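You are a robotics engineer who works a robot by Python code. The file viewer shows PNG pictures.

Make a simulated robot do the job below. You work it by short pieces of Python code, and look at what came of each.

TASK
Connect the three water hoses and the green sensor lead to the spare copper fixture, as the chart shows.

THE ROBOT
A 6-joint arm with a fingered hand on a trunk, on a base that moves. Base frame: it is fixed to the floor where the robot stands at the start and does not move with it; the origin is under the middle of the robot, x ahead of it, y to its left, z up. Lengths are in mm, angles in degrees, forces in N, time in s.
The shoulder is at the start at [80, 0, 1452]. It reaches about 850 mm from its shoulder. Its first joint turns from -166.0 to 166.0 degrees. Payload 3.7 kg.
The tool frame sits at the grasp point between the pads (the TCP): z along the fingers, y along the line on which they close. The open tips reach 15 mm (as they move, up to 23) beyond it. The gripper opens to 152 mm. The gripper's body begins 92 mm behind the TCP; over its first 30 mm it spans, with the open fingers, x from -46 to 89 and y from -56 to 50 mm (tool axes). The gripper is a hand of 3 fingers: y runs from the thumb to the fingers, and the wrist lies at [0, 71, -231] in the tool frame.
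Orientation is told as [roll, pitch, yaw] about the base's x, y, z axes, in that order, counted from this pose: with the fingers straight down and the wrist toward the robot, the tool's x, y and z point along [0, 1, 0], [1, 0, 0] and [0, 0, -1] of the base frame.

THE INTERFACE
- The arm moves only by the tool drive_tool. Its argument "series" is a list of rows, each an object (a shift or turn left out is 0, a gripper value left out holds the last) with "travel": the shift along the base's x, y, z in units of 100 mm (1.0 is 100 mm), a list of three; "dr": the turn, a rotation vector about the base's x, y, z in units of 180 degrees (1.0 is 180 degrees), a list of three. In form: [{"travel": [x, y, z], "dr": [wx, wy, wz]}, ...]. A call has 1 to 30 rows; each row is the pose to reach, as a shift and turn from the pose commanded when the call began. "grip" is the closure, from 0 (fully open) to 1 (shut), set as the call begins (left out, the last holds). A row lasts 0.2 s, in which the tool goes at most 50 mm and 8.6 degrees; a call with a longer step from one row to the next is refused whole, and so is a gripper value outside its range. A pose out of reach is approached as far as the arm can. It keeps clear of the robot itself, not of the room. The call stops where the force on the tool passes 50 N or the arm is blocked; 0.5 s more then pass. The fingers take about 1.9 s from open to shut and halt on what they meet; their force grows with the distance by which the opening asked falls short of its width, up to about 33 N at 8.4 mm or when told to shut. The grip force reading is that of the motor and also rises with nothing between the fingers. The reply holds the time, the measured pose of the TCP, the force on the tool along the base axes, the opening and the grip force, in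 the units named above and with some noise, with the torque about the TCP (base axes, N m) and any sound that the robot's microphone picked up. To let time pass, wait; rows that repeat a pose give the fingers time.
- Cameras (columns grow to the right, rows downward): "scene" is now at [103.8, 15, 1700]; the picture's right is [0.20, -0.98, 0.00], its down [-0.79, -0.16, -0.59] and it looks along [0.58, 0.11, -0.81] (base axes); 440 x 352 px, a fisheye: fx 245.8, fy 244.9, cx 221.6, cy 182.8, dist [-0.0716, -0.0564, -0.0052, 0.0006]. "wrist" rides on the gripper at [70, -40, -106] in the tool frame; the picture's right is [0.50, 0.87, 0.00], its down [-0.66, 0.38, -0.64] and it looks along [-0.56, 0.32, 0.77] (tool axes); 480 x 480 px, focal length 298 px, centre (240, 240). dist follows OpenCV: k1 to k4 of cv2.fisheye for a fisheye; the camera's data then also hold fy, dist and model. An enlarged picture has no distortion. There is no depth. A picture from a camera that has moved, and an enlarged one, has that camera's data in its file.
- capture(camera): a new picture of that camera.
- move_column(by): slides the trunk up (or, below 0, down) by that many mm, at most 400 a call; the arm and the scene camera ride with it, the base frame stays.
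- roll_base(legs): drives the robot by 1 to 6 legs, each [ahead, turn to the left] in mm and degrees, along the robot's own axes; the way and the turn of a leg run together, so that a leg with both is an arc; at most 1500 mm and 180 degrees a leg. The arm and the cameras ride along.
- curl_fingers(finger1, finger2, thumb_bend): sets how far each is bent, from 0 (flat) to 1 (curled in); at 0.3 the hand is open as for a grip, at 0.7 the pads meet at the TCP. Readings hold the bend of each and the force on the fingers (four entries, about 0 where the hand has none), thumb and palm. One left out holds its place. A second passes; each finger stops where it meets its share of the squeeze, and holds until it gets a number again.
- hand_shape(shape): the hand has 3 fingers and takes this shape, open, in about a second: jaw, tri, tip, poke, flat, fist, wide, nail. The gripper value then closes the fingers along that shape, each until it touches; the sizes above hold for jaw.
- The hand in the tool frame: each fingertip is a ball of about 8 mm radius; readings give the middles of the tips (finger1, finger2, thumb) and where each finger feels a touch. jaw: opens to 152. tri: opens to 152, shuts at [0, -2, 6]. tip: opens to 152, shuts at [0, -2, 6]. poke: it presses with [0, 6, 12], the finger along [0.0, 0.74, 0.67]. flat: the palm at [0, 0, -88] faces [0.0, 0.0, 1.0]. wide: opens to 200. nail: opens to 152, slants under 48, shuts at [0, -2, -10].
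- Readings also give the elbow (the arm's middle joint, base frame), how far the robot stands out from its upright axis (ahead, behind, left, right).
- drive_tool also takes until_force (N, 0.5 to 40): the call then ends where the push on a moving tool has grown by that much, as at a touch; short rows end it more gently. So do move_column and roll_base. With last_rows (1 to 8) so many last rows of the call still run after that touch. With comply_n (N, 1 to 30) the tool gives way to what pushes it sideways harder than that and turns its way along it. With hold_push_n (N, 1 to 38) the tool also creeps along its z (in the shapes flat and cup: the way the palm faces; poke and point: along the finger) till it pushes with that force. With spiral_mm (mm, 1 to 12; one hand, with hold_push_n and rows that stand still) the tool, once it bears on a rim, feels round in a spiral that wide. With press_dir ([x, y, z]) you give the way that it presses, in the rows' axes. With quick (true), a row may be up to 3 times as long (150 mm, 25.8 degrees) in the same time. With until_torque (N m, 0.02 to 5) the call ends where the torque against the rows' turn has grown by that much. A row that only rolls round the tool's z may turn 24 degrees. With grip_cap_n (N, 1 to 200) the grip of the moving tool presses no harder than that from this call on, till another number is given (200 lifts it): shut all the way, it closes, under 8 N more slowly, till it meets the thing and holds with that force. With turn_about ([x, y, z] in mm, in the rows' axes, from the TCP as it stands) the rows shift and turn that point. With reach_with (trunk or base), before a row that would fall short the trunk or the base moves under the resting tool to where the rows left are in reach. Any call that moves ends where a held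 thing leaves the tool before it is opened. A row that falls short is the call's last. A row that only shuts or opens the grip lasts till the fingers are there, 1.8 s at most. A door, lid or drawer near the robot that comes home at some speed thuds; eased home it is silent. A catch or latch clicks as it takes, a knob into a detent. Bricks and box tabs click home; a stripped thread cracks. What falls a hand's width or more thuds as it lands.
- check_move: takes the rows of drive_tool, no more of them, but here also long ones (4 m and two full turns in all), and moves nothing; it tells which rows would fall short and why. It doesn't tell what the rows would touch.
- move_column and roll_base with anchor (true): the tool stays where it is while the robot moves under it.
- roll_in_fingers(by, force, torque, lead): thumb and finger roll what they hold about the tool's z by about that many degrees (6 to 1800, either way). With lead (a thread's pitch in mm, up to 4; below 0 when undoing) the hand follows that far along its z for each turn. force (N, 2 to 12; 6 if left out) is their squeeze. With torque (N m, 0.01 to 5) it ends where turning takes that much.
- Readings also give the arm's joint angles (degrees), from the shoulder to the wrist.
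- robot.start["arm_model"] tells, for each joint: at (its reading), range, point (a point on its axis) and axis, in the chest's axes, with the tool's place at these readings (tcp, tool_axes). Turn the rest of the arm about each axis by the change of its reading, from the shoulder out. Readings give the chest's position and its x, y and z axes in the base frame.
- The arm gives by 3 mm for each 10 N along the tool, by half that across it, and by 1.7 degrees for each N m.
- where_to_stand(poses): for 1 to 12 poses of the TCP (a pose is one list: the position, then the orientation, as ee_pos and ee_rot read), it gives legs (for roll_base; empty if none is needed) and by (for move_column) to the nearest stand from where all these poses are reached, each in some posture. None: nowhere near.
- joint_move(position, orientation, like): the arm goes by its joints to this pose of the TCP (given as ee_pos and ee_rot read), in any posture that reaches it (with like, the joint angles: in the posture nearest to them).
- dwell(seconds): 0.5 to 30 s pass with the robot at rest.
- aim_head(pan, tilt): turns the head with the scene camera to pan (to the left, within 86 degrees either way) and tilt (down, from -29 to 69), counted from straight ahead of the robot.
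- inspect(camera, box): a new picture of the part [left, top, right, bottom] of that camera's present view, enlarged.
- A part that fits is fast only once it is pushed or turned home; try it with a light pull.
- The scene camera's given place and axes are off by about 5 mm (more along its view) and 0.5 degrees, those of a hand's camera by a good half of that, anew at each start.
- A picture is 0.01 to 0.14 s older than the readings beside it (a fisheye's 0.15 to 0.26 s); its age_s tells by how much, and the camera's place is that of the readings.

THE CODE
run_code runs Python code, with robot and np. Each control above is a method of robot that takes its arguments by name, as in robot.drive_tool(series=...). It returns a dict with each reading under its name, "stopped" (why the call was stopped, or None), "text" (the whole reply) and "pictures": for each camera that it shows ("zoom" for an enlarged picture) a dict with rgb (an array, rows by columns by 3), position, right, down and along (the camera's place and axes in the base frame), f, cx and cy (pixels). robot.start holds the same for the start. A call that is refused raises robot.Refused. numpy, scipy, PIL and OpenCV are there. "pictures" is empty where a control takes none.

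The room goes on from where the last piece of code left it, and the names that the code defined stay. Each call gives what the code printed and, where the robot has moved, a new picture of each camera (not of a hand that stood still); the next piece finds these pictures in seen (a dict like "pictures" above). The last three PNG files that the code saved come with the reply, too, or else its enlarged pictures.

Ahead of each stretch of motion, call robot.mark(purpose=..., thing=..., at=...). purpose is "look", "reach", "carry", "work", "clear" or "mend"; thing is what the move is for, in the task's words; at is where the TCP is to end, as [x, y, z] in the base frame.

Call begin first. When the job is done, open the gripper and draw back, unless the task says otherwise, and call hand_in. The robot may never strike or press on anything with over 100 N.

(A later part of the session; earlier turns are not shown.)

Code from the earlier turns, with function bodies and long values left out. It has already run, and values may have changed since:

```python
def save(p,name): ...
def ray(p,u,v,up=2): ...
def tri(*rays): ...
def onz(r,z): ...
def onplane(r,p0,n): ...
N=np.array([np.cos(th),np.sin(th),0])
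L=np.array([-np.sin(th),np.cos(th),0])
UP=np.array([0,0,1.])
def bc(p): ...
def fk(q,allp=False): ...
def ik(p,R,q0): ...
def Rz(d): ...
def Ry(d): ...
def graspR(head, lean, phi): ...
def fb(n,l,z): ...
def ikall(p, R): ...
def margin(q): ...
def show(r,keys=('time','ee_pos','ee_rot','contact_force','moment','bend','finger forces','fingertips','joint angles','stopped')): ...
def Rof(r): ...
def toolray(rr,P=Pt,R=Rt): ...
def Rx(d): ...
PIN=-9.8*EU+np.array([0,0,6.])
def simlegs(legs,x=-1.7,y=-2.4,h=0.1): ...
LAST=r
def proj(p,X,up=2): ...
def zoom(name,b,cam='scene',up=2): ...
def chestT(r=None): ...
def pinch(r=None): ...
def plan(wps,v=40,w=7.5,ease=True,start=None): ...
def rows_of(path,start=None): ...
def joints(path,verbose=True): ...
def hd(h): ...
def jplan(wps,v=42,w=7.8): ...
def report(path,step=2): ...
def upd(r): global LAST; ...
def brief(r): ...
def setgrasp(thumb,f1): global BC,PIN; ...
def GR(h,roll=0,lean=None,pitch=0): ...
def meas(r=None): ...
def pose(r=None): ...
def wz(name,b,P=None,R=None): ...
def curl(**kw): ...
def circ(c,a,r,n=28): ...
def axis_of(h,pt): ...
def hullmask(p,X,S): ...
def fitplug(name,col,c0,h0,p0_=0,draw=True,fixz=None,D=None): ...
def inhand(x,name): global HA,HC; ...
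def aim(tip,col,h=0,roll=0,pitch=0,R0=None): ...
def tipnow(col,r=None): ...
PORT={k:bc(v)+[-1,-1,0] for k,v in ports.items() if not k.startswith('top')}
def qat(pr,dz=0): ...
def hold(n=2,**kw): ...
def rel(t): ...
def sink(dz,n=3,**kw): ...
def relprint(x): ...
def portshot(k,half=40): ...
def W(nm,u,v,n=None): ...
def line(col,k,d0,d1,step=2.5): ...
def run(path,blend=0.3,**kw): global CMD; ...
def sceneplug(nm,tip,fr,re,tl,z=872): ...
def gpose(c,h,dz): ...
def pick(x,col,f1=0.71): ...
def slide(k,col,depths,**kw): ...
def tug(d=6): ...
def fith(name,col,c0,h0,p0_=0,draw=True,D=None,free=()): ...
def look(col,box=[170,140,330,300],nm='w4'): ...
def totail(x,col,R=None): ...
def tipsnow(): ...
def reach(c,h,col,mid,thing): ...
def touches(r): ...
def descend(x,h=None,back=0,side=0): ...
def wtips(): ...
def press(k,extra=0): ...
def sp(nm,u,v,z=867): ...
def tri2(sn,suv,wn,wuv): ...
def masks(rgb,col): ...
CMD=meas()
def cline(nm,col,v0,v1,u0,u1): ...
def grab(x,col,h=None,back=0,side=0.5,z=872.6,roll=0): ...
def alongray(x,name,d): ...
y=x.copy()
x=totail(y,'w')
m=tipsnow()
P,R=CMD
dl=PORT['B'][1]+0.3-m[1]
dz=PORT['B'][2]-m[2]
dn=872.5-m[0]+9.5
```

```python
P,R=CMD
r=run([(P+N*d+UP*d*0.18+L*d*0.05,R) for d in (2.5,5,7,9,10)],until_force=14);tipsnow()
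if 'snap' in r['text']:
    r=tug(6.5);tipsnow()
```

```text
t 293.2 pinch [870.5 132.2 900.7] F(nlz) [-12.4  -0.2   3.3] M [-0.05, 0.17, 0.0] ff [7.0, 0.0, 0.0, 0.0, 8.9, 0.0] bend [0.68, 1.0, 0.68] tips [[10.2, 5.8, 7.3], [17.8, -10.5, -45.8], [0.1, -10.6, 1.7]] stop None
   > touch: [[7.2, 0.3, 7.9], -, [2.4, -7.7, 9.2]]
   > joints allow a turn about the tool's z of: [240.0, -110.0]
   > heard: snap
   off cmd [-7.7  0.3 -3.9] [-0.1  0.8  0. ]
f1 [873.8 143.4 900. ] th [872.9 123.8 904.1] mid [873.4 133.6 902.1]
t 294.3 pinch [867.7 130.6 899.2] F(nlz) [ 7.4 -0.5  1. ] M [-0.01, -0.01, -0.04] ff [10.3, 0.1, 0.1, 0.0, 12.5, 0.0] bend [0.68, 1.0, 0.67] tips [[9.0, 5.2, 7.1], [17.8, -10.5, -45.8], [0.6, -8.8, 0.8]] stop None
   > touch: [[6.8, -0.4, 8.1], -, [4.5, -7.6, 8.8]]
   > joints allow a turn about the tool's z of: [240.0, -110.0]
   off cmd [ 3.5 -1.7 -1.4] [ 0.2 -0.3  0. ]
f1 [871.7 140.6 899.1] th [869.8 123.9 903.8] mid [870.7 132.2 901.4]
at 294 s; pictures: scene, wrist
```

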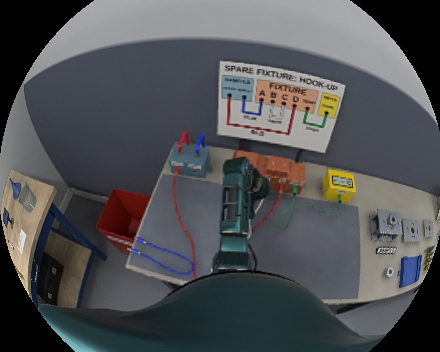

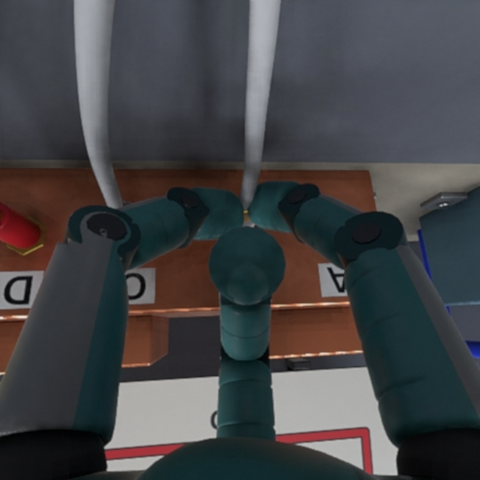

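```python
robot.mark(purpose='clear',thing='white hose plug in B',at=list(CMD[0]))
curl(finger1=0.622,thumb_bend=0.597)
wz('w5',[160,110,340,290],*meas());x=fith('w5','w',fb(893,132,902.5),0)
zoom('s2',[125,222,175,272]);zoom('s1',[120,160,280,300])
```

```text
t 295.3 pinch [863.4 132.1 899. ] F(nlz) [ 2.2 -0.1  0.3] M [0.02, 0.02, 0.0] ff [0.1, 0.1, 0.1, 0.1, 0.1, 0.0] bend [0.62, 1.0, 0.6] tips [[21.3, 12.8, 6.1], [17.8, -10.5, -45.8], [0.1, -22.7, 0.5]] stop None
fit centre [892.7 132.6 901.7] head 0.2 pitch 1.4 loss 1689 {}
at 295 s; pictures: scene, wrist, w5.png, s2.png, s1.png
```

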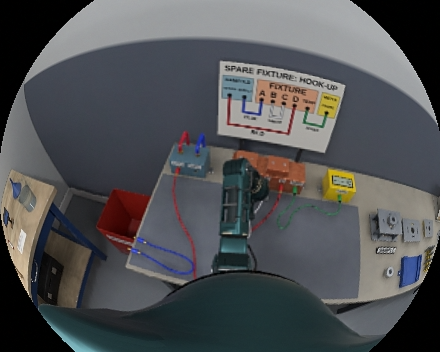

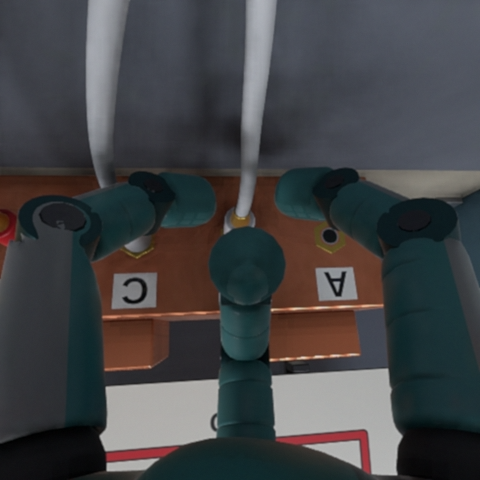

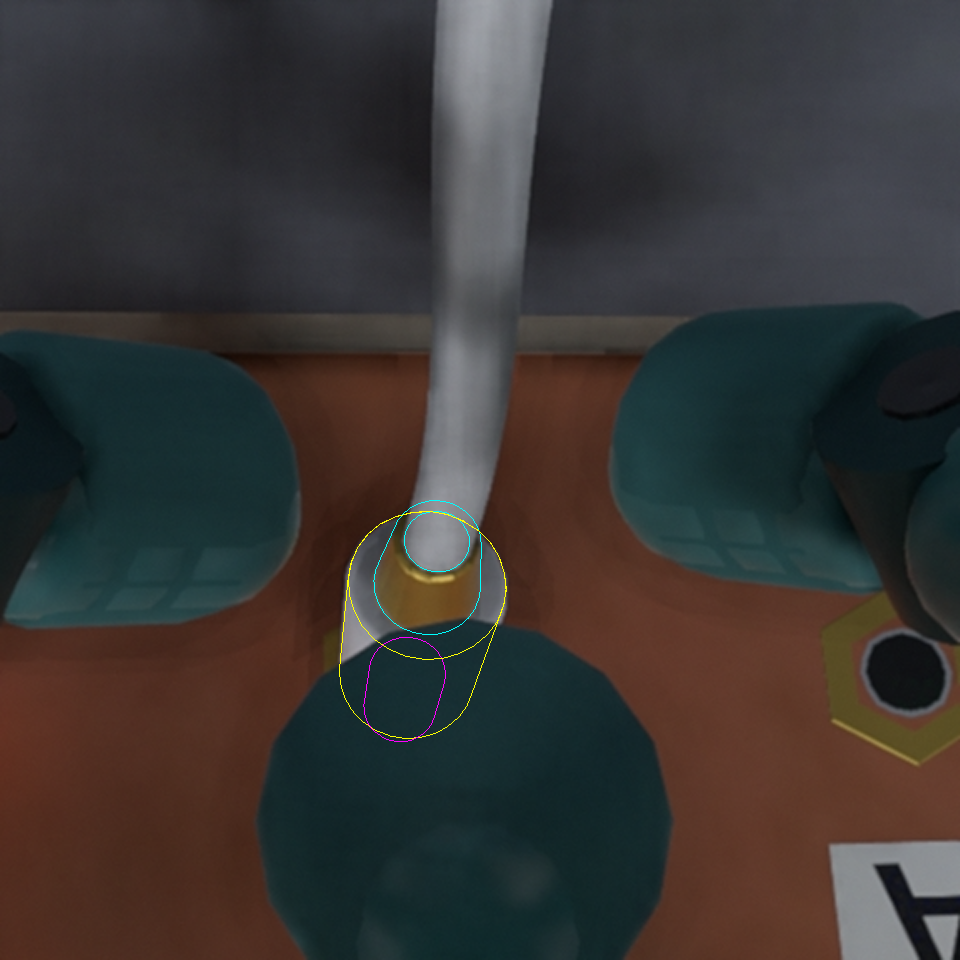

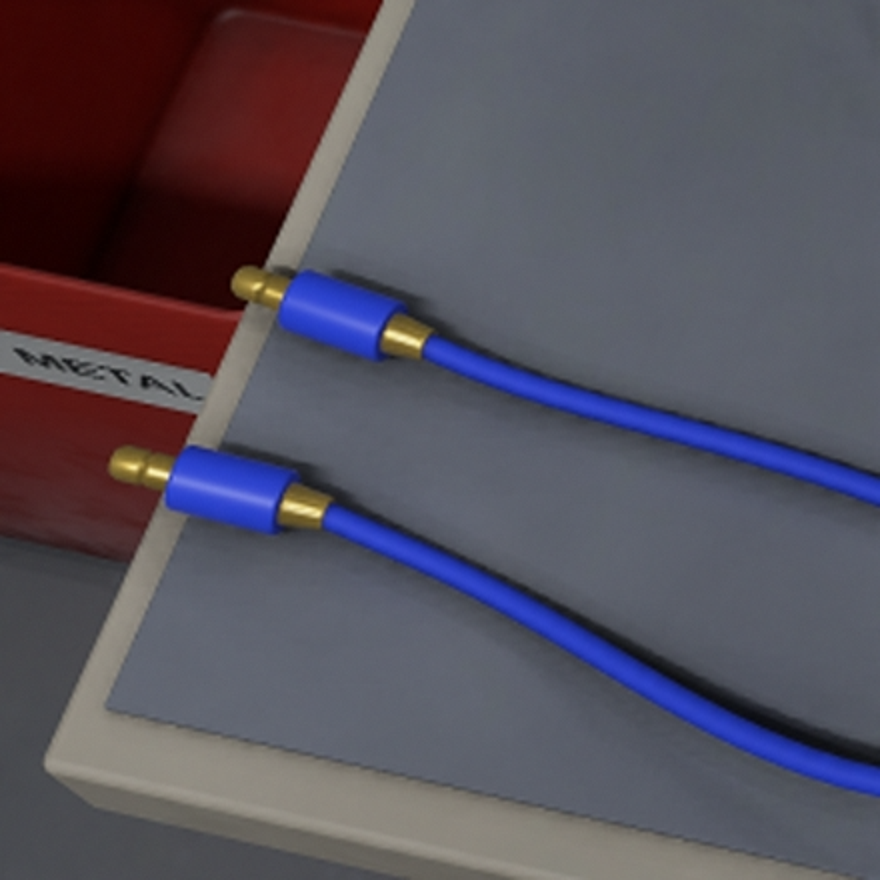

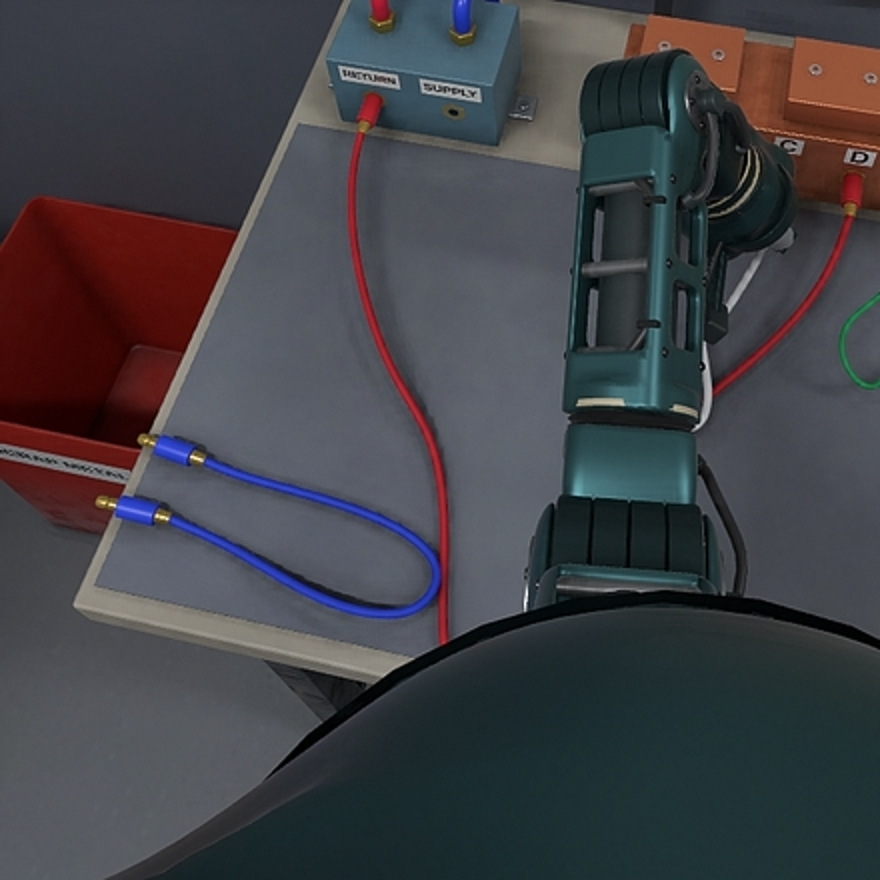

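```python
PORT['A']=(W('w5',906,672)+W('w5',917,765)-[0,0,10.45])/2;print(PORT['A'])
c,h=sceneplug('s2',(231,281),(290,299),(392,335),(428,346))
c2,h2=sceneplug('s2',(108,464),(174,477),(287,502),(328,514))
print([sp('s1',*q).round() for q in ((300,492),(400,525),(437,575),(390,612),(280,572))])
P,R=CMD;p=P+R@PIN
path=plan([(p+UP*28-N*5,R),(fb(765,290,935),GR(35)),(gpose(c,h,42)[0]+N*12-L*8,GR(h-5)),gpose(c,h,16)],v=45,w=8);joints(path)
robot.mark(purpose='reach',thing='blue hose plug',at=list(path[-1][0]))
r=run(path)
wz('w3',[170,100,330,260]);x=fith('w3','b',c,h);relprint(x)
```

```text
[906.  187.8 902.7]
[596.8 466.6 872. ] 84.0 [15.9 27.9  9.5]
[552.2 474.7 872. ] 89.5 [16.5 28.3 10.5]
[array([588., 373., 867.]), array([581., 299., 867.]), array([554., 265., 867.]), array([525., 289., 867.]), array([535., 367., 867.])]
rows 14 min margin 15.3 max step [5. 3. 0. 6. 3. 4. 7.] end [-45.   6.   0. 105.  -9. -85. -95.]
t 298.5 pinch [597.3 461.4 888. ] F(nlz) [-0.8 -0.8 -0.3] M [-0.02, -0.01, -0.03] ff [0.1, 0.1, 0.0, 0.0, 0.0, 0.1] bend [0.62, 1.0, 0.6] tips [[19.7, 11.2, 6.8], [17.8, -10.5, -45.8], [0.1, -22.7, 0.5]] stop None
   > joints allow a turn about the tool's z of: [50.0, -60.0]
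   off cmd [ 0.5 -0.7 -1. ] [-0.2  0.2  0.1]
fit centre [600.1 466.8 872.5] head 82.6 pitch 0.1 loss 6550 {}
tips rel plug [array([-8.6, 22.7, 15.4]), array([-43.1,  -7.6,  49. ]), array([ -6.5, -16.9,  14.7])]
at 299 s; pictures: scene, wrist, w3.png
```

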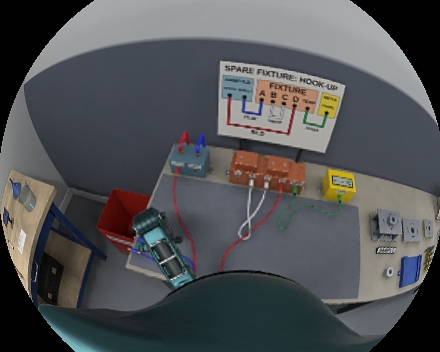

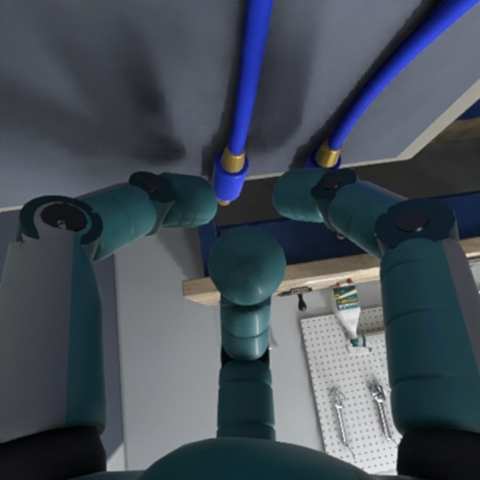

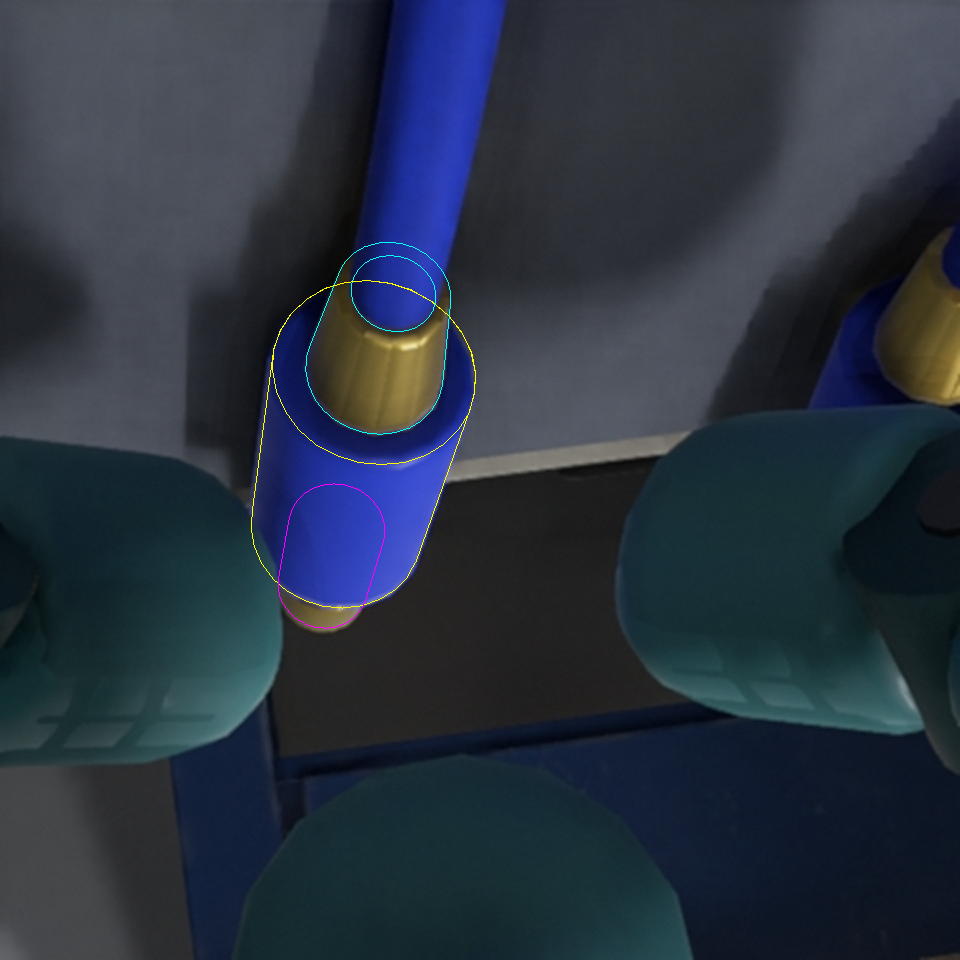

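```python
x=grab(x,'b',h=83,z=872.5)
```

```text
t 300.0 pinch [598.  461.4 872.4] F(nlz) [-0.1 -0.3  1.9] M [-0.02, 0.03, -0.01] ff [1.7, 0.1, 0.0, 0.0, 0.0, 0.1] bend [0.62, 1.0, 0.6] tips [[19.7, 11.2, 6.8], [17.8, -10.5, -45.8], [0.4, -21.1, -0.9]] stop None
   > touch: [[20.6, 6.7, 15.2], -, -]
   > joints allow a turn about the tool's z of: [60.0, -60.0]
   off cmd [-1.5 -0.9 -0.1] [-0.1  0.2  0.1]
world z: f1 871.6 th 872.4 [array([ 0.9, -4.5,  8.4]), None, None]
t 301.3 pinch [597.9 461.4 872.3] F(nlz) [-0.7 -0.7  1.5] M [0.03, 0.0, 0.03] ff [4.9, 0.1, 0.0, 0.1, 3.3, 0.0] bend [0.67, 1.0, 0.59] tips [[10.9, 6.8, 7.8], [17.8, -10.5, -45.8], [0.4, -17.7, -5.1]] stop None
   > touch: [[10.1, 1.7, 10.1], -, [5.0, -14.2, 2.8]]
world z: f1 872.6 th 877.1 [array([-0.8, -5.1,  2.3]), None, array([4.6, 3.5, 7.9])]
fit centre [598.8 466.4 875.3] head 80.5 pitch -4.1 loss 5165 {}
tips rel plug [array([-1.6, 11.6, -2.5]), array([-44. , -11.8,  29.9]), array([ -7.4, -17. ,   2. ])]
in hand: off [4.3 0.8 2.9] yaw -2.5 pitch -4.1
at 302 s; pictures: scene, wrist, w4.png
```

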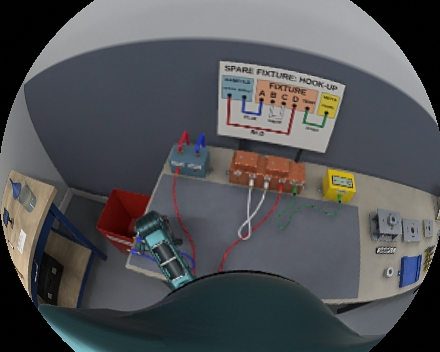

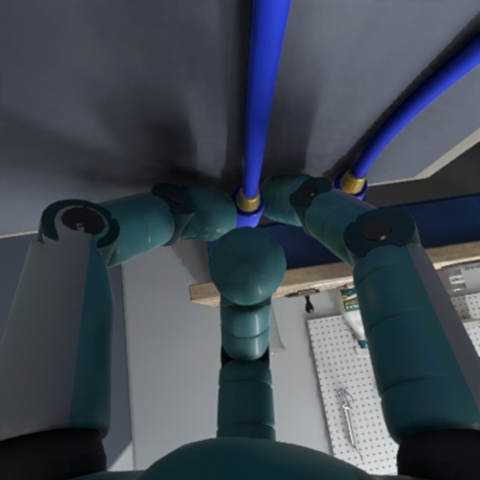

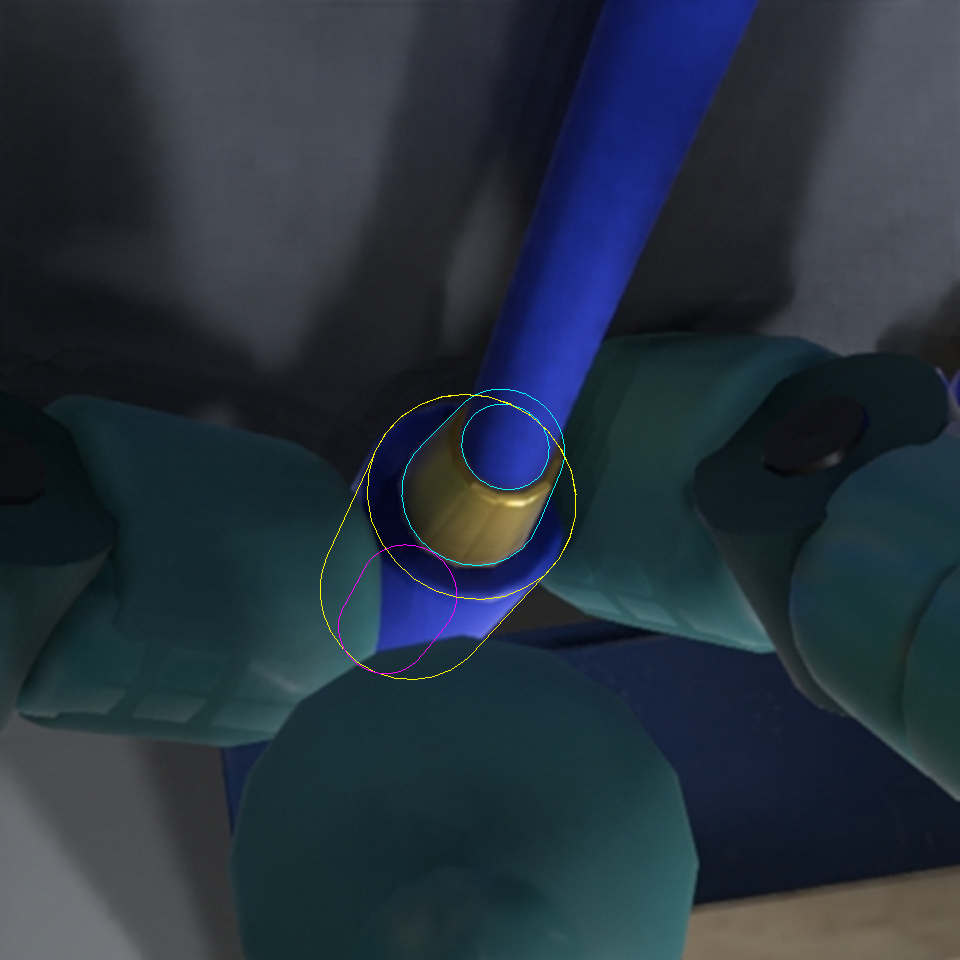

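```python
curl(finger1=0.622,thumb_bend=0.597);wtips()
P,R=CMD
r=run([(P+UP*1.2+N*1.0,R)]*2);wtips()
wz('w3',[170,120,330,280]);x=fith('w3','b',x[:3],83);relprint(x)
```

```text
t 304.3 pinch [598.7 461.5 873.2] F(nlz) [ 0.8 -0.4  3.2] M [-0.08, 0.12, 0.03] ff [4.3, 0.0, 0.1, 0.0, 0.1, 0.0] bend [0.61, 1.0, 0.63] tips [[21.6, 13.3, 6.7], [17.8, -10.5, -45.8], [-0.2, -16.5, 0.1]] stop None
   > touch: [[22.5, 7.9, 16.6], -, -]
world z: f1 872.6 th 874.6 [array([ 0.9, -5.4,  9.9]), None, None]
t 305.3 pinch [600.6 462.1 872.8] F(nlz) [-0.1  0.5  1.4] M [-0.01, 0.05, 0.02] ff [1.0, 0.1, 0.0, 0.1, 0.0, 0.1] bend [0.59, 1.0, 0.6] tips [[24.9, 14.7, 5.2], [17.8, -10.5, -45.8], [-0.1, -20.4, -1.2]] stop None
   > touch: [[28.0, 9.8, 14.4], -, -]
   > joints allow a turn about the tool's z of: [60.0, -60.0]
   off cmd [ 0.5  0.1 -0.9] [-0.2  0.1  0.2]
world z: f1 872.5 th 873.6 [array([ 3.1, -4.9,  9.2]), None, None]
fit centre [600.5 469.7 873.3] head 85.1 pitch 0.5 loss 5206 {}
tips rel plug [array([-13.4,  25.4,  -0.2]), array([-45.8,  -8.2,  32.9]), array([-10.1, -18.1,   1. ])]
at 305 s; pictures: scene, wrist, w3.png
```

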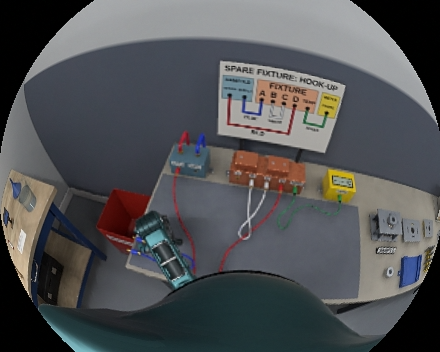

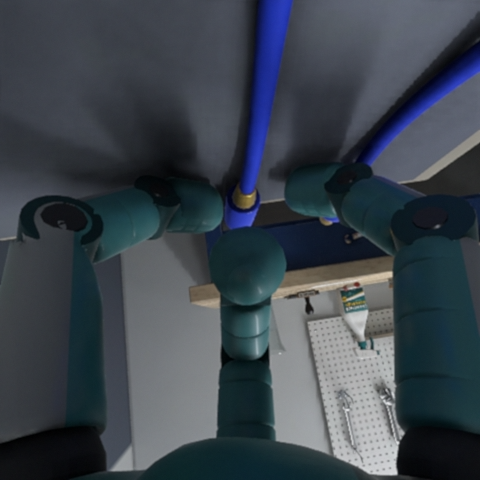

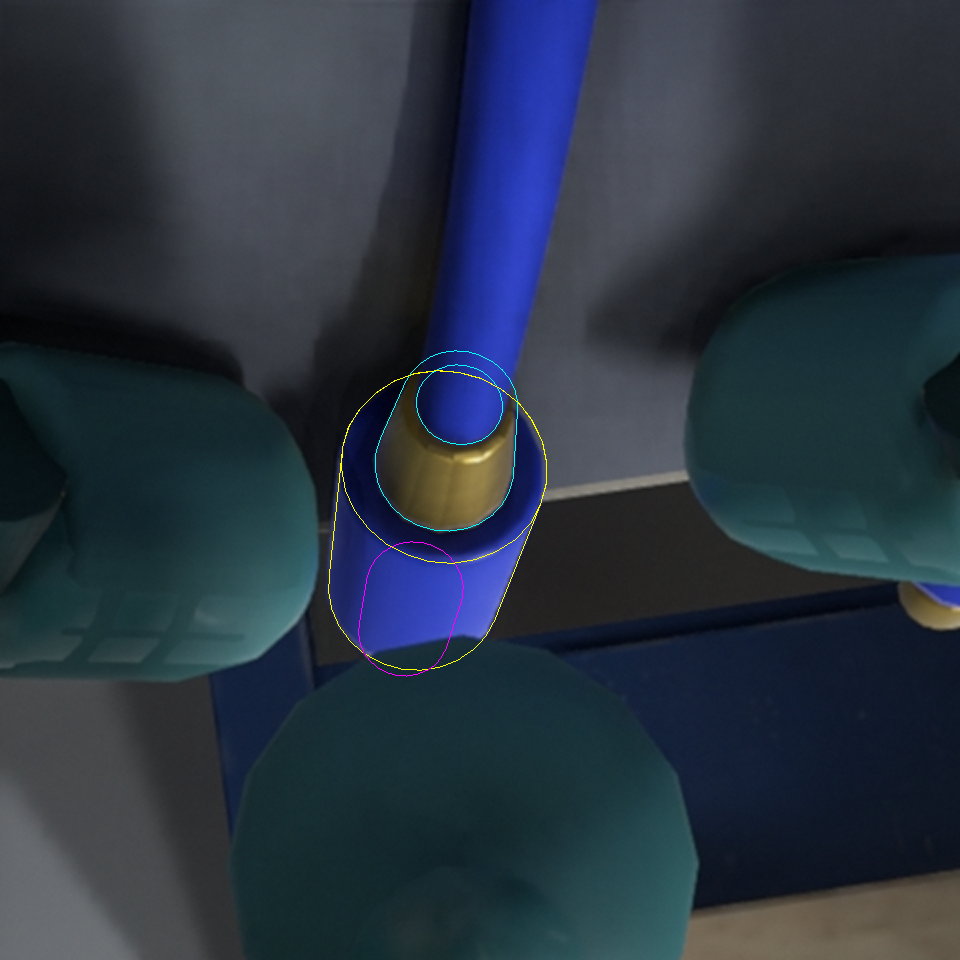

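```python
P,R=CMD
r=run([(P+UP*2.5+hd(84)*1.5,R),(P+UP*2.0+hd(84)*3,R),(P+UP*0.6+hd(84)*3,R)]);wtips()
r=curl(finger1=0.715,thumb_bend=0.615);wtips()
if r['finger forces'][0]<1 and r['bend'][0]<0.69: r=curl(finger1=0.715,thumb_bend=0.615);wtips()
wz('w4',[170,120,330,280]);x=fith('w4','b',x[:3]+hd(-7)*3,75);relprint(x);inhand(x,'w4')
```

```text
t 306.4 pinch [600.6 465.5 874.2] F(nlz) [-0.5 -0.3  0.8] M [-0.01, 0.02, 0.01] ff [0.0, 0.0, 0.1, 0.0, 0.1, 0.0] bend [0.63, 1.0, 0.6] tips [[18.7, 11.1, 6.1], [17.8, -10.5, -45.8], [0.7, -22.9, 0.7]] stop None
   > joints allow a turn about the tool's z of: [60.0, -60.0]
   off cmd [0.1 0.4 0.2] [ 0.  -0.   0.2]
world z: f1 874.3 th 872.1 [None, None, None]
t 307.6 pinch [600.5 465.3 874.1] F(nlz) [-0.2 -0.1  0.3] M [-0.02, -0.03, 0.03] ff [10.3, 0.0, 0.0, 0.0, 10.2, 0.0] bend [0.73, 1.0, 0.59] tips [[1.5, -0.2, 2.1], [17.8, -10.5, -45.8], [0.3, -23.4, -1.0]] stop None
   > touch: [[1.6, -5.0, 9.2], -, [3.4, -18.8, 5.0]]
world z: f1 880.1 th 873.3 [array([ 0.1, -4.8,  7.1]), None, array([3.1, 4.6, 6. ])]
fit centre [606.8 473.3 871.6] head 76.1 pitch 0.9 loss 7789 {}
tips rel plug [array([-4.5,  5.7,  8.5]), array([-45.5,  -9.6,  35.2]), array([ -9.8, -16.1,   1.7])]
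in hand: off [ 8.8 -5.3 -2.4] yaw -7.0 pitch 1.0
at 308 s; pictures: scene, wrist, w4.png
```

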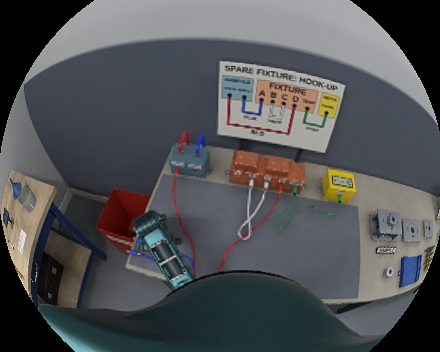

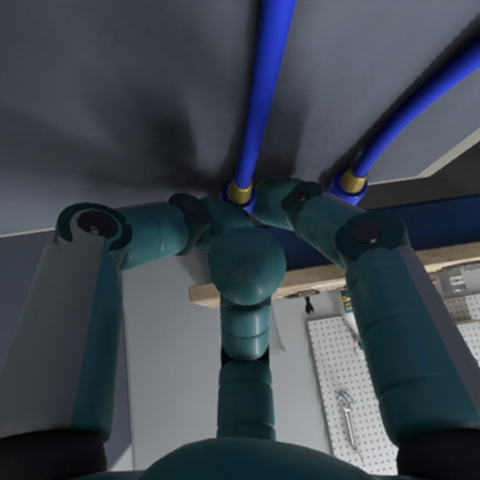

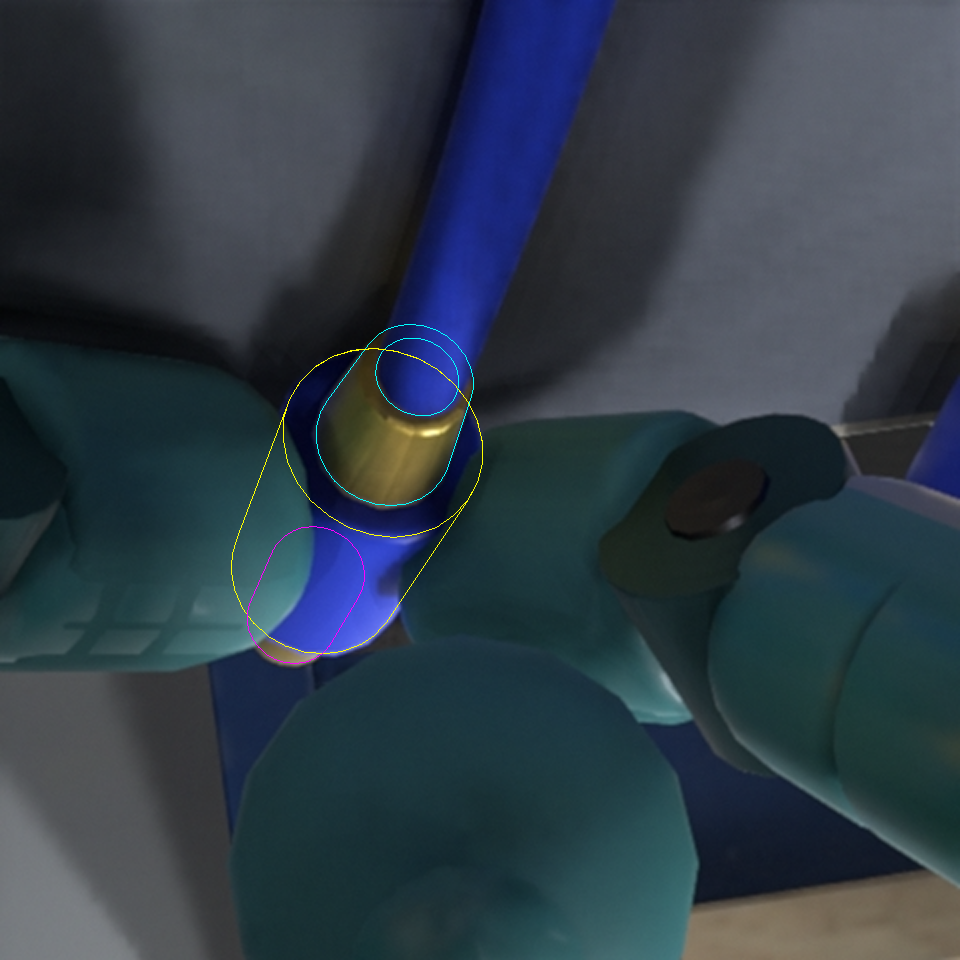

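```python
P,R=CMD
robot.mark(purpose='mend',thing='blue hose plug',at=list(P+UP*13))
r=run([(P+UP*d,R) for d in (3,8,13)]);wtips()
curl(finger1=0.625,thumb_bend=0.597)
wz('w3',[150,100,330,280]);x=fith('w3','b',fb(606,471,872.5),82);relprint(x)
```

```text
t 310.0 pinch [600.4 464.3 886.5] F(nlz) [-0.6  0.1  0. ] M [0.0, 0.03, -0.01] ff [4.5, 0.0, 0.0, 0.0, 4.8, 0.0] bend [0.71, 1.0, 0.63] tips [[3.2, 1.8, 5.8], [17.8, -10.5, -45.8], [0.1, -19.6, 1.5]] stop None
   > touch: [[5.3, -2.8, 12.6], -, [5.5, -16.6, 11.4]]
   > joints allow a turn about the tool's z of: [50.0, -60.0]
   off cmd [-0.2 -0.9 -0.6] [-0.2  0.   0.1]
world z: f1 889.6 th 885.4 [array([ 2.1, -4.6,  6.8]), None, array([5.4, 3. , 9.9])]
t 311.1 pinch [600.1 464.2 886.4] F(nlz) [ 0.1  0.  -0.1] M [-0.02, 0.04, 0.0] ff [0.1, 0.1, 0.0, 0.0, 0.0, 0.0] bend [0.62, 1.0, 0.6] tips [[20.1, 12.3, 7.4], [17.8, -10.5, -45.8], [0.5, -23.1, 0.9]] stop None
fit centre [605.4 469.6 873. ] head 80.6 pitch 0.4 loss 5460 {}
tips rel plug [array([-8.8, 25.5, 12.9]), array([-42.8,  -6.8,  46.6]), array([ -6.5, -15.3,  11.6])]
at 311 s; pictures: scene, wrist, w3.png
```

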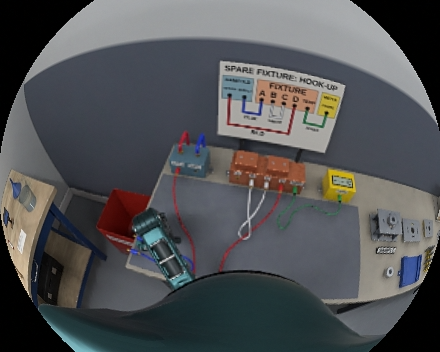

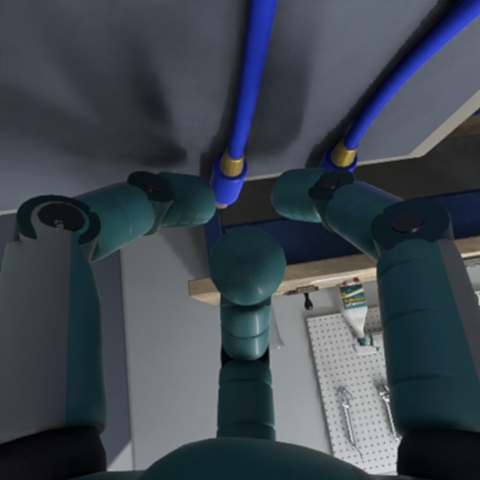

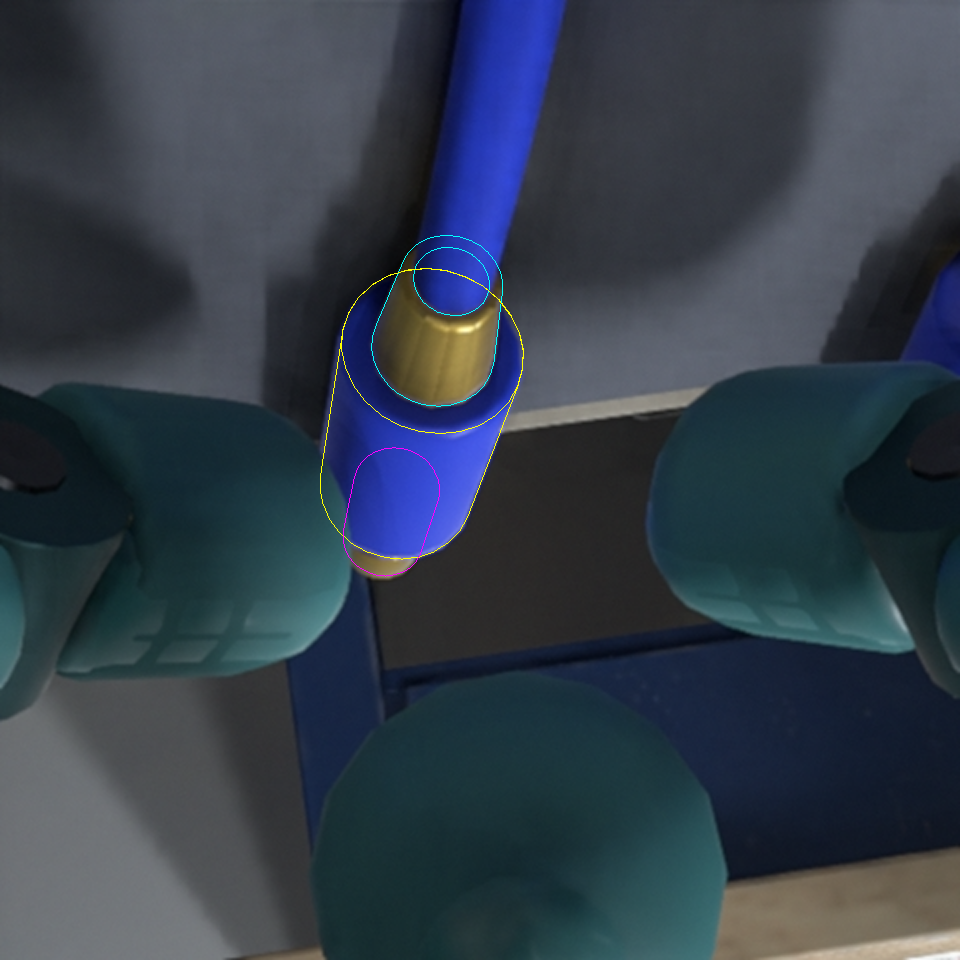

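```python
x=grab(x,'b',h=81,z=872.8,roll=-3,side=0)
```

```text
t 312.9 pinch [604.8 465.7 873.7] F(nlz) [ 0.4  0.  -0.2] M [0.02, 0.02, -0.03] ff [0.0, 0.0, 0.0, 0.0, 0.0, 0.0] bend [0.62, 1.0, 0.6] tips [[20.1, 12.0, 6.3], [17.8, -10.5, -45.8], [0.5, -23.1, 0.9]] stop stopped in row 5: the force on the tool changed by as much as was asked; the commanded pose now lies on the row's line, as far along as the tool got
   > joints allow a turn about the tool's z of: [60.0, -60.0]
   > stopped in row 5: the force on the tool changed by as much as was asked; the commanded pose now lies on the row's line, as far along as the tool got
   off cmd [-0.4  0.6  1. ] [ 0.2 -0.1 -0.3]
world z: f1 872.3 th 872.6 [None, None, None]
t 314.2 pinch [604.8 465.8 873.9] F(nlz) [ 0.  -0.4 -0.1] M [-0.01, -0.01, 0.02] ff [6.9, 0.1, 0.0, 0.1, 7.2, 0.0] bend [0.73, 1.0, 0.59] tips [[3.1, 1.8, 1.9], [17.8, -10.5, -45.8], [-0.5, -21.6, -1.2]] stop None
   > touch: [[2.8, -3.2, 7.6], -, [4.6, -18.2, 6.3]]
world z: f1 880.1 th 875.5 [array([-0.3, -5. ,  5.7]), None, array([5.1, 3.4, 7.5])]
fit centre [611.4 469.8 872.3] head 68.2 pitch -0.5 loss 7561 {}
tips rel plug [array([-3.2,  9.2,  7.6]), array([-42.4, -10.8,  34.5]), array([ -4.1, -14.2,   3. ])]
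in hand: off [ 5.1 -5.8 -1.7] yaw -12.4 pitch -1.4
at 315 s; pictures: scene, wrist, w4.png
```

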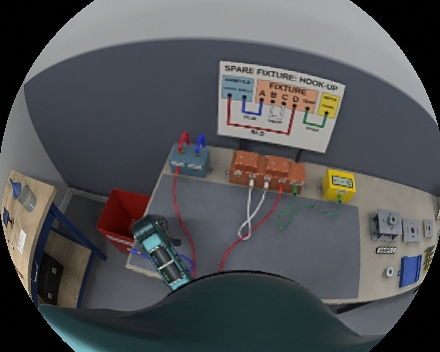

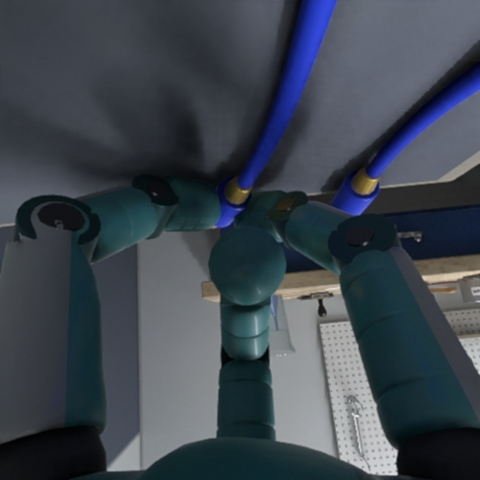

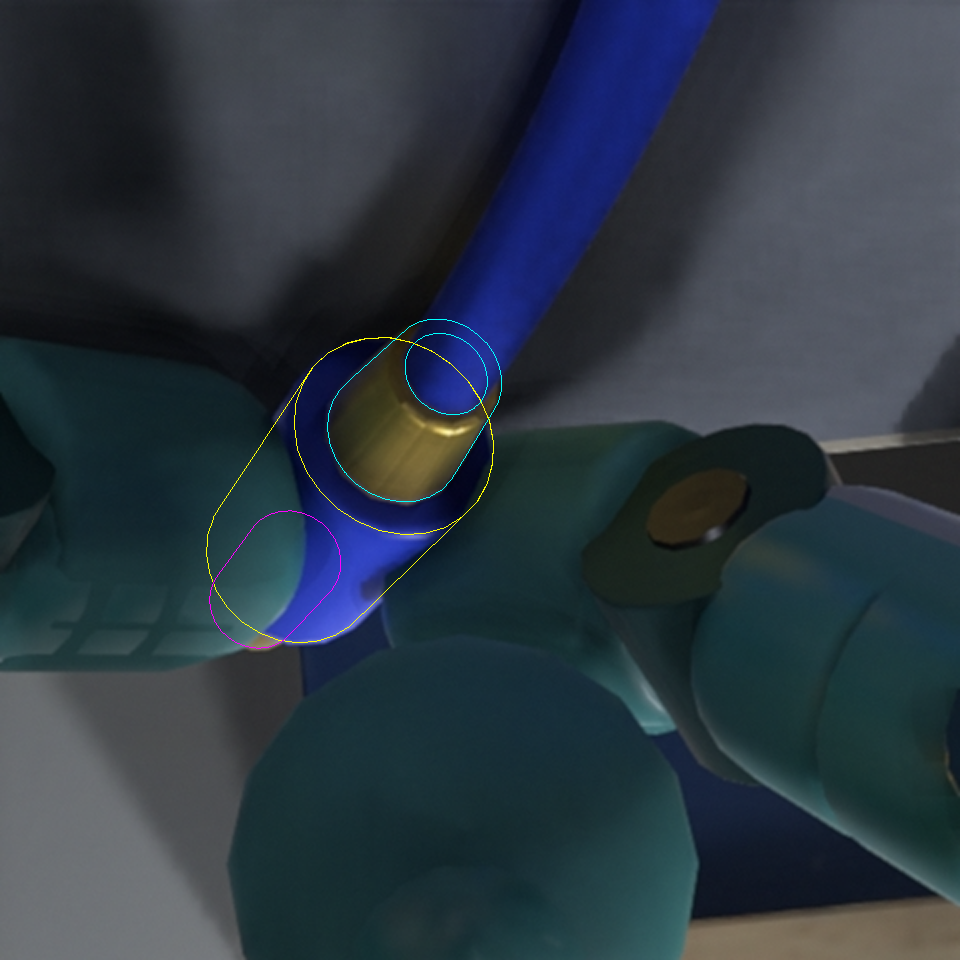

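```python
P,R=CMD;p=P+R@PIN
end=aim(fb(*PORT['A'])-N*11,'b',roll=-5);print(bc(end[0]),qat(end))
path=plan([(p+UP*3-L*1,R),(p+UP*9+N*8-L*6,GR(78,-3)),(fb(680,412,888),GR(58,-4)),(fb(745,325,892),GR(30,-4)),(fb(805,235,900),GR(8,-5)),(end[0]-N*14+L*3,GR(10,-5)),end],v=19,w=5);joints(path)
robot.mark(purpose='carry',thing='blue hose plug to fixture A',at=list(path[-1][0]))
r=run(path+[path[-1]]*2);wtips()
if not r['stopped']: x=look('b')
zoom('s1',[120,160,280,300])
```

```text
[859.2 192.5 903.9] [-10.  21.   0.  87. -28. -91. -62.]
rows 22 min margin 15.4 max step [3. 2. 0. 3. 2. 2. 3.] end [-10.  21.   0.  87. -28. -91. -62.]
t 315.6 pinch [615.5 455.4 882. ] F(nlz) [0.  0.2 1.1] M [0.0, -0.05, 0.01] ff [0.0, 0.0, 0.1, 0.0, 1.5, 0.0] bend [0.72, 1.0, 0.63] tips [[3.8, 2.0, 4.1], [17.8, -10.5, -45.8], [-0.1, -17.4, -0.1]] stop stopped in row 3: the held thing left the tool; the commanded pose is now the measured one
   > touch: [-, -, [5.0, -15.2, 8.4]]
   > joints allow a turn about the tool's z of: [50.0, -70.0]
   > stopped in row 3: the held thing left the tool; the commanded pose is now the measured one
   off cmd [-247.6  266.   -21.9] [ 0.6  2.  64.8]
world z: f1 886.1 th 884.1 [None, None, array([5.1, 2.2, 8.5])]
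at 316 s; pictures: scene, wrist, s1.png
```

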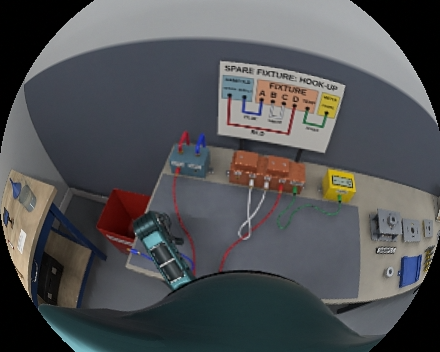

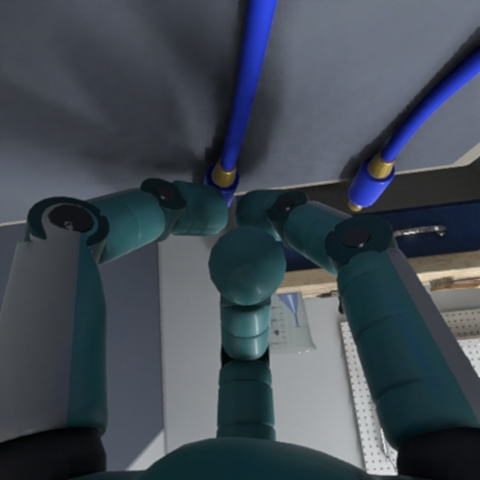

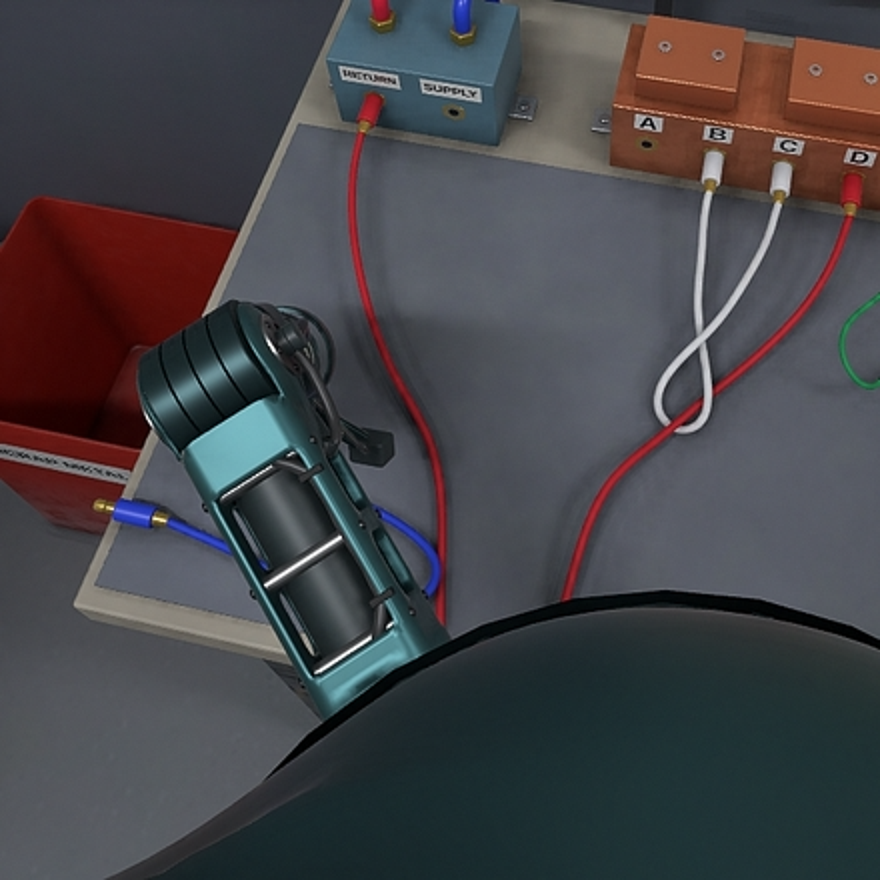

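```python
P,R=CMD
robot.mark(purpose='mend',thing='blue hose plug',at=list(P+UP*6))
r=run([(P+UP*d,R) for d in (3,6)])
curl(finger1=0.62,thumb_bend=0.605)
wz('w3',[140,100,320,280]);x=fith('w3','b',fb(625,462,872.5),78);relprint(x)
```

```text
t 316.6 pinch [615.6 456.5 888.3] F(nlz) [ 1.1 -0.7  0.5] M [0.0, 0.0, 0.02] ff [0.0, 0.1, 0.1, 0.1, 0.0, 0.0] bend [0.72, 1.0, 0.62] tips [[3.8, 2.0, 4.1], [17.8, -10.5, -45.8], [-0.3, -19.0, 1.0]] stop None
   > joints allow a turn about the tool's z of: [50.0, -70.0]
   off cmd [0.1 1.1 0.3] [0.  0.1 0. ]
t 317.5 pinch [615.7 456.7 888.2] F(nlz) [-0.2  0.4  0.2] M [0.01, 0.04, -0.03] ff [0.0, 0.0, 0.0, 0.1, 0.1, 0.0] bend [0.62, 1.0, 0.62] tips [[20.0, 10.5, 5.7], [17.8, -10.5, -45.8], [0.5, -21.7, 1.0]] stop None
fit centre [626.3 459.5 873. ] head 72.5 pitch 0.7 loss 4503 {}
tips rel plug [array([-12.3,  28.4,  13.6]), array([-43.5,  -1.3,  48.4]), array([-6.6, -9.1, 14.4])]
at 318 s; pictures: scene, wrist, w3.png
```

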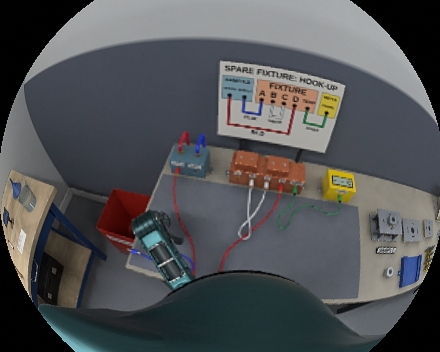

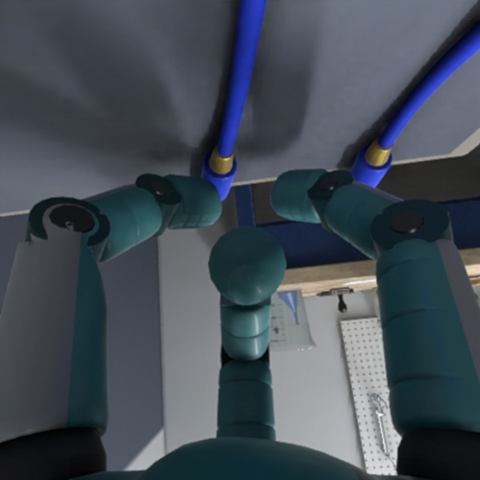

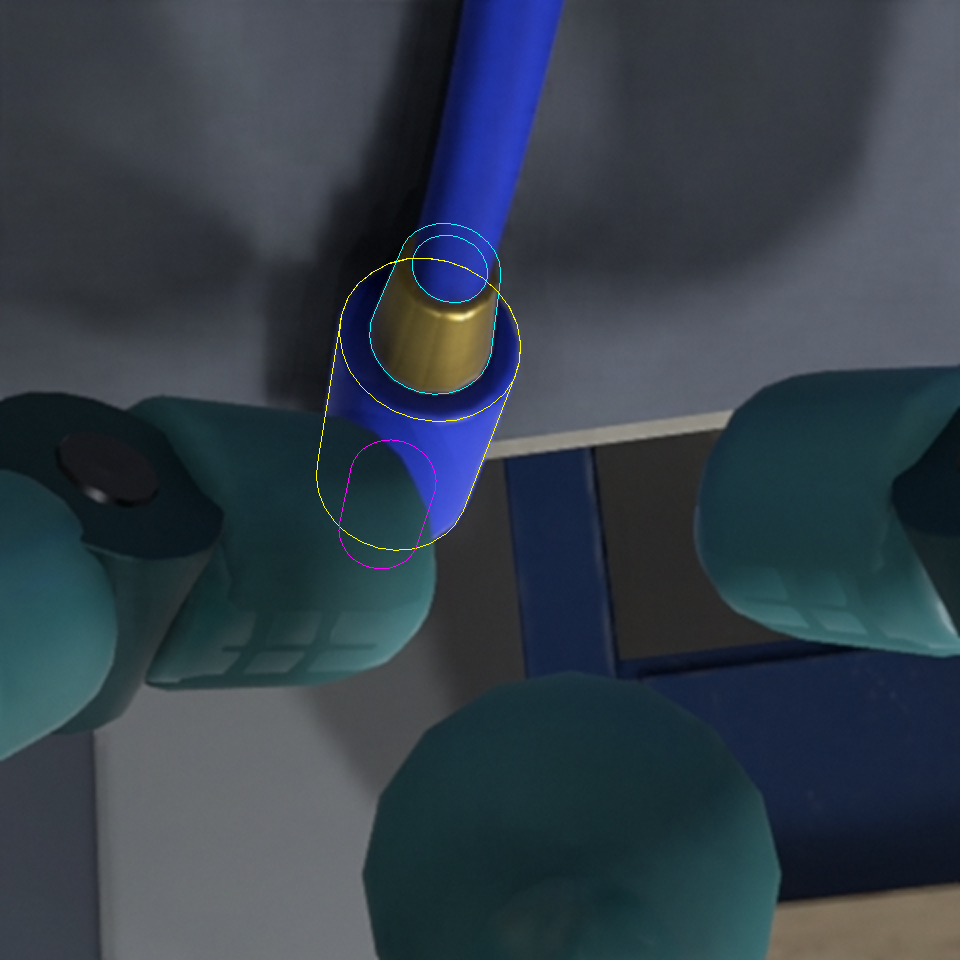

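```python
def lower(x,h,z=872.7,side=-1.0,back=0,roll=0):
    t,R=gpose(x[:3]-hd(h)*back+hd(h+90)*side,h,0);t[2]=z;R=GR(h,roll)
    pa=plan([(t+[0,0,11],R),(t+[0,0,4],R),(t,R)],v=4.5,w=3,ease=False)
    r=run(pa+[pa[-1]]);wtips();return r
r=lower(x,73)
wz('w3',[170,120,330,280]);x=fith('w3','b',x[:3],73);relprint(x)
```

```text
t 319.2 pinch [627.6 456.9 872.1] F(nlz) [ 0.8 -0.3  0.9] M [0.0, 0.01, 0.02] ff [0.3, 0.0, 0.0, 0.0, 0.0, 0.0] bend [0.62, 1.0, 0.62] tips [[20.0, 10.5, 5.7], [17.8, -10.5, -45.8], [0.5, -21.7, 1.0]] stop None
   > joints allow a turn about the tool's z of: [60.0, -70.0]
   off cmd [ 1.1  2.2 -0.6] [-0.2  0.1  0.4]
world z: f1 871.7 th 870.3 [None, None, None]
fit centre [625.3 460.5 872.4] head 73.1 pitch 0.3 loss 7705 {}
tips rel plug [array([-8.5, 16.8, -0.3]), array([-42.5, -11.9,  32.8]), array([ -6. , -21. ,  -1.6])]
at 319 s; pictures: scene, wrist, w3.png
```

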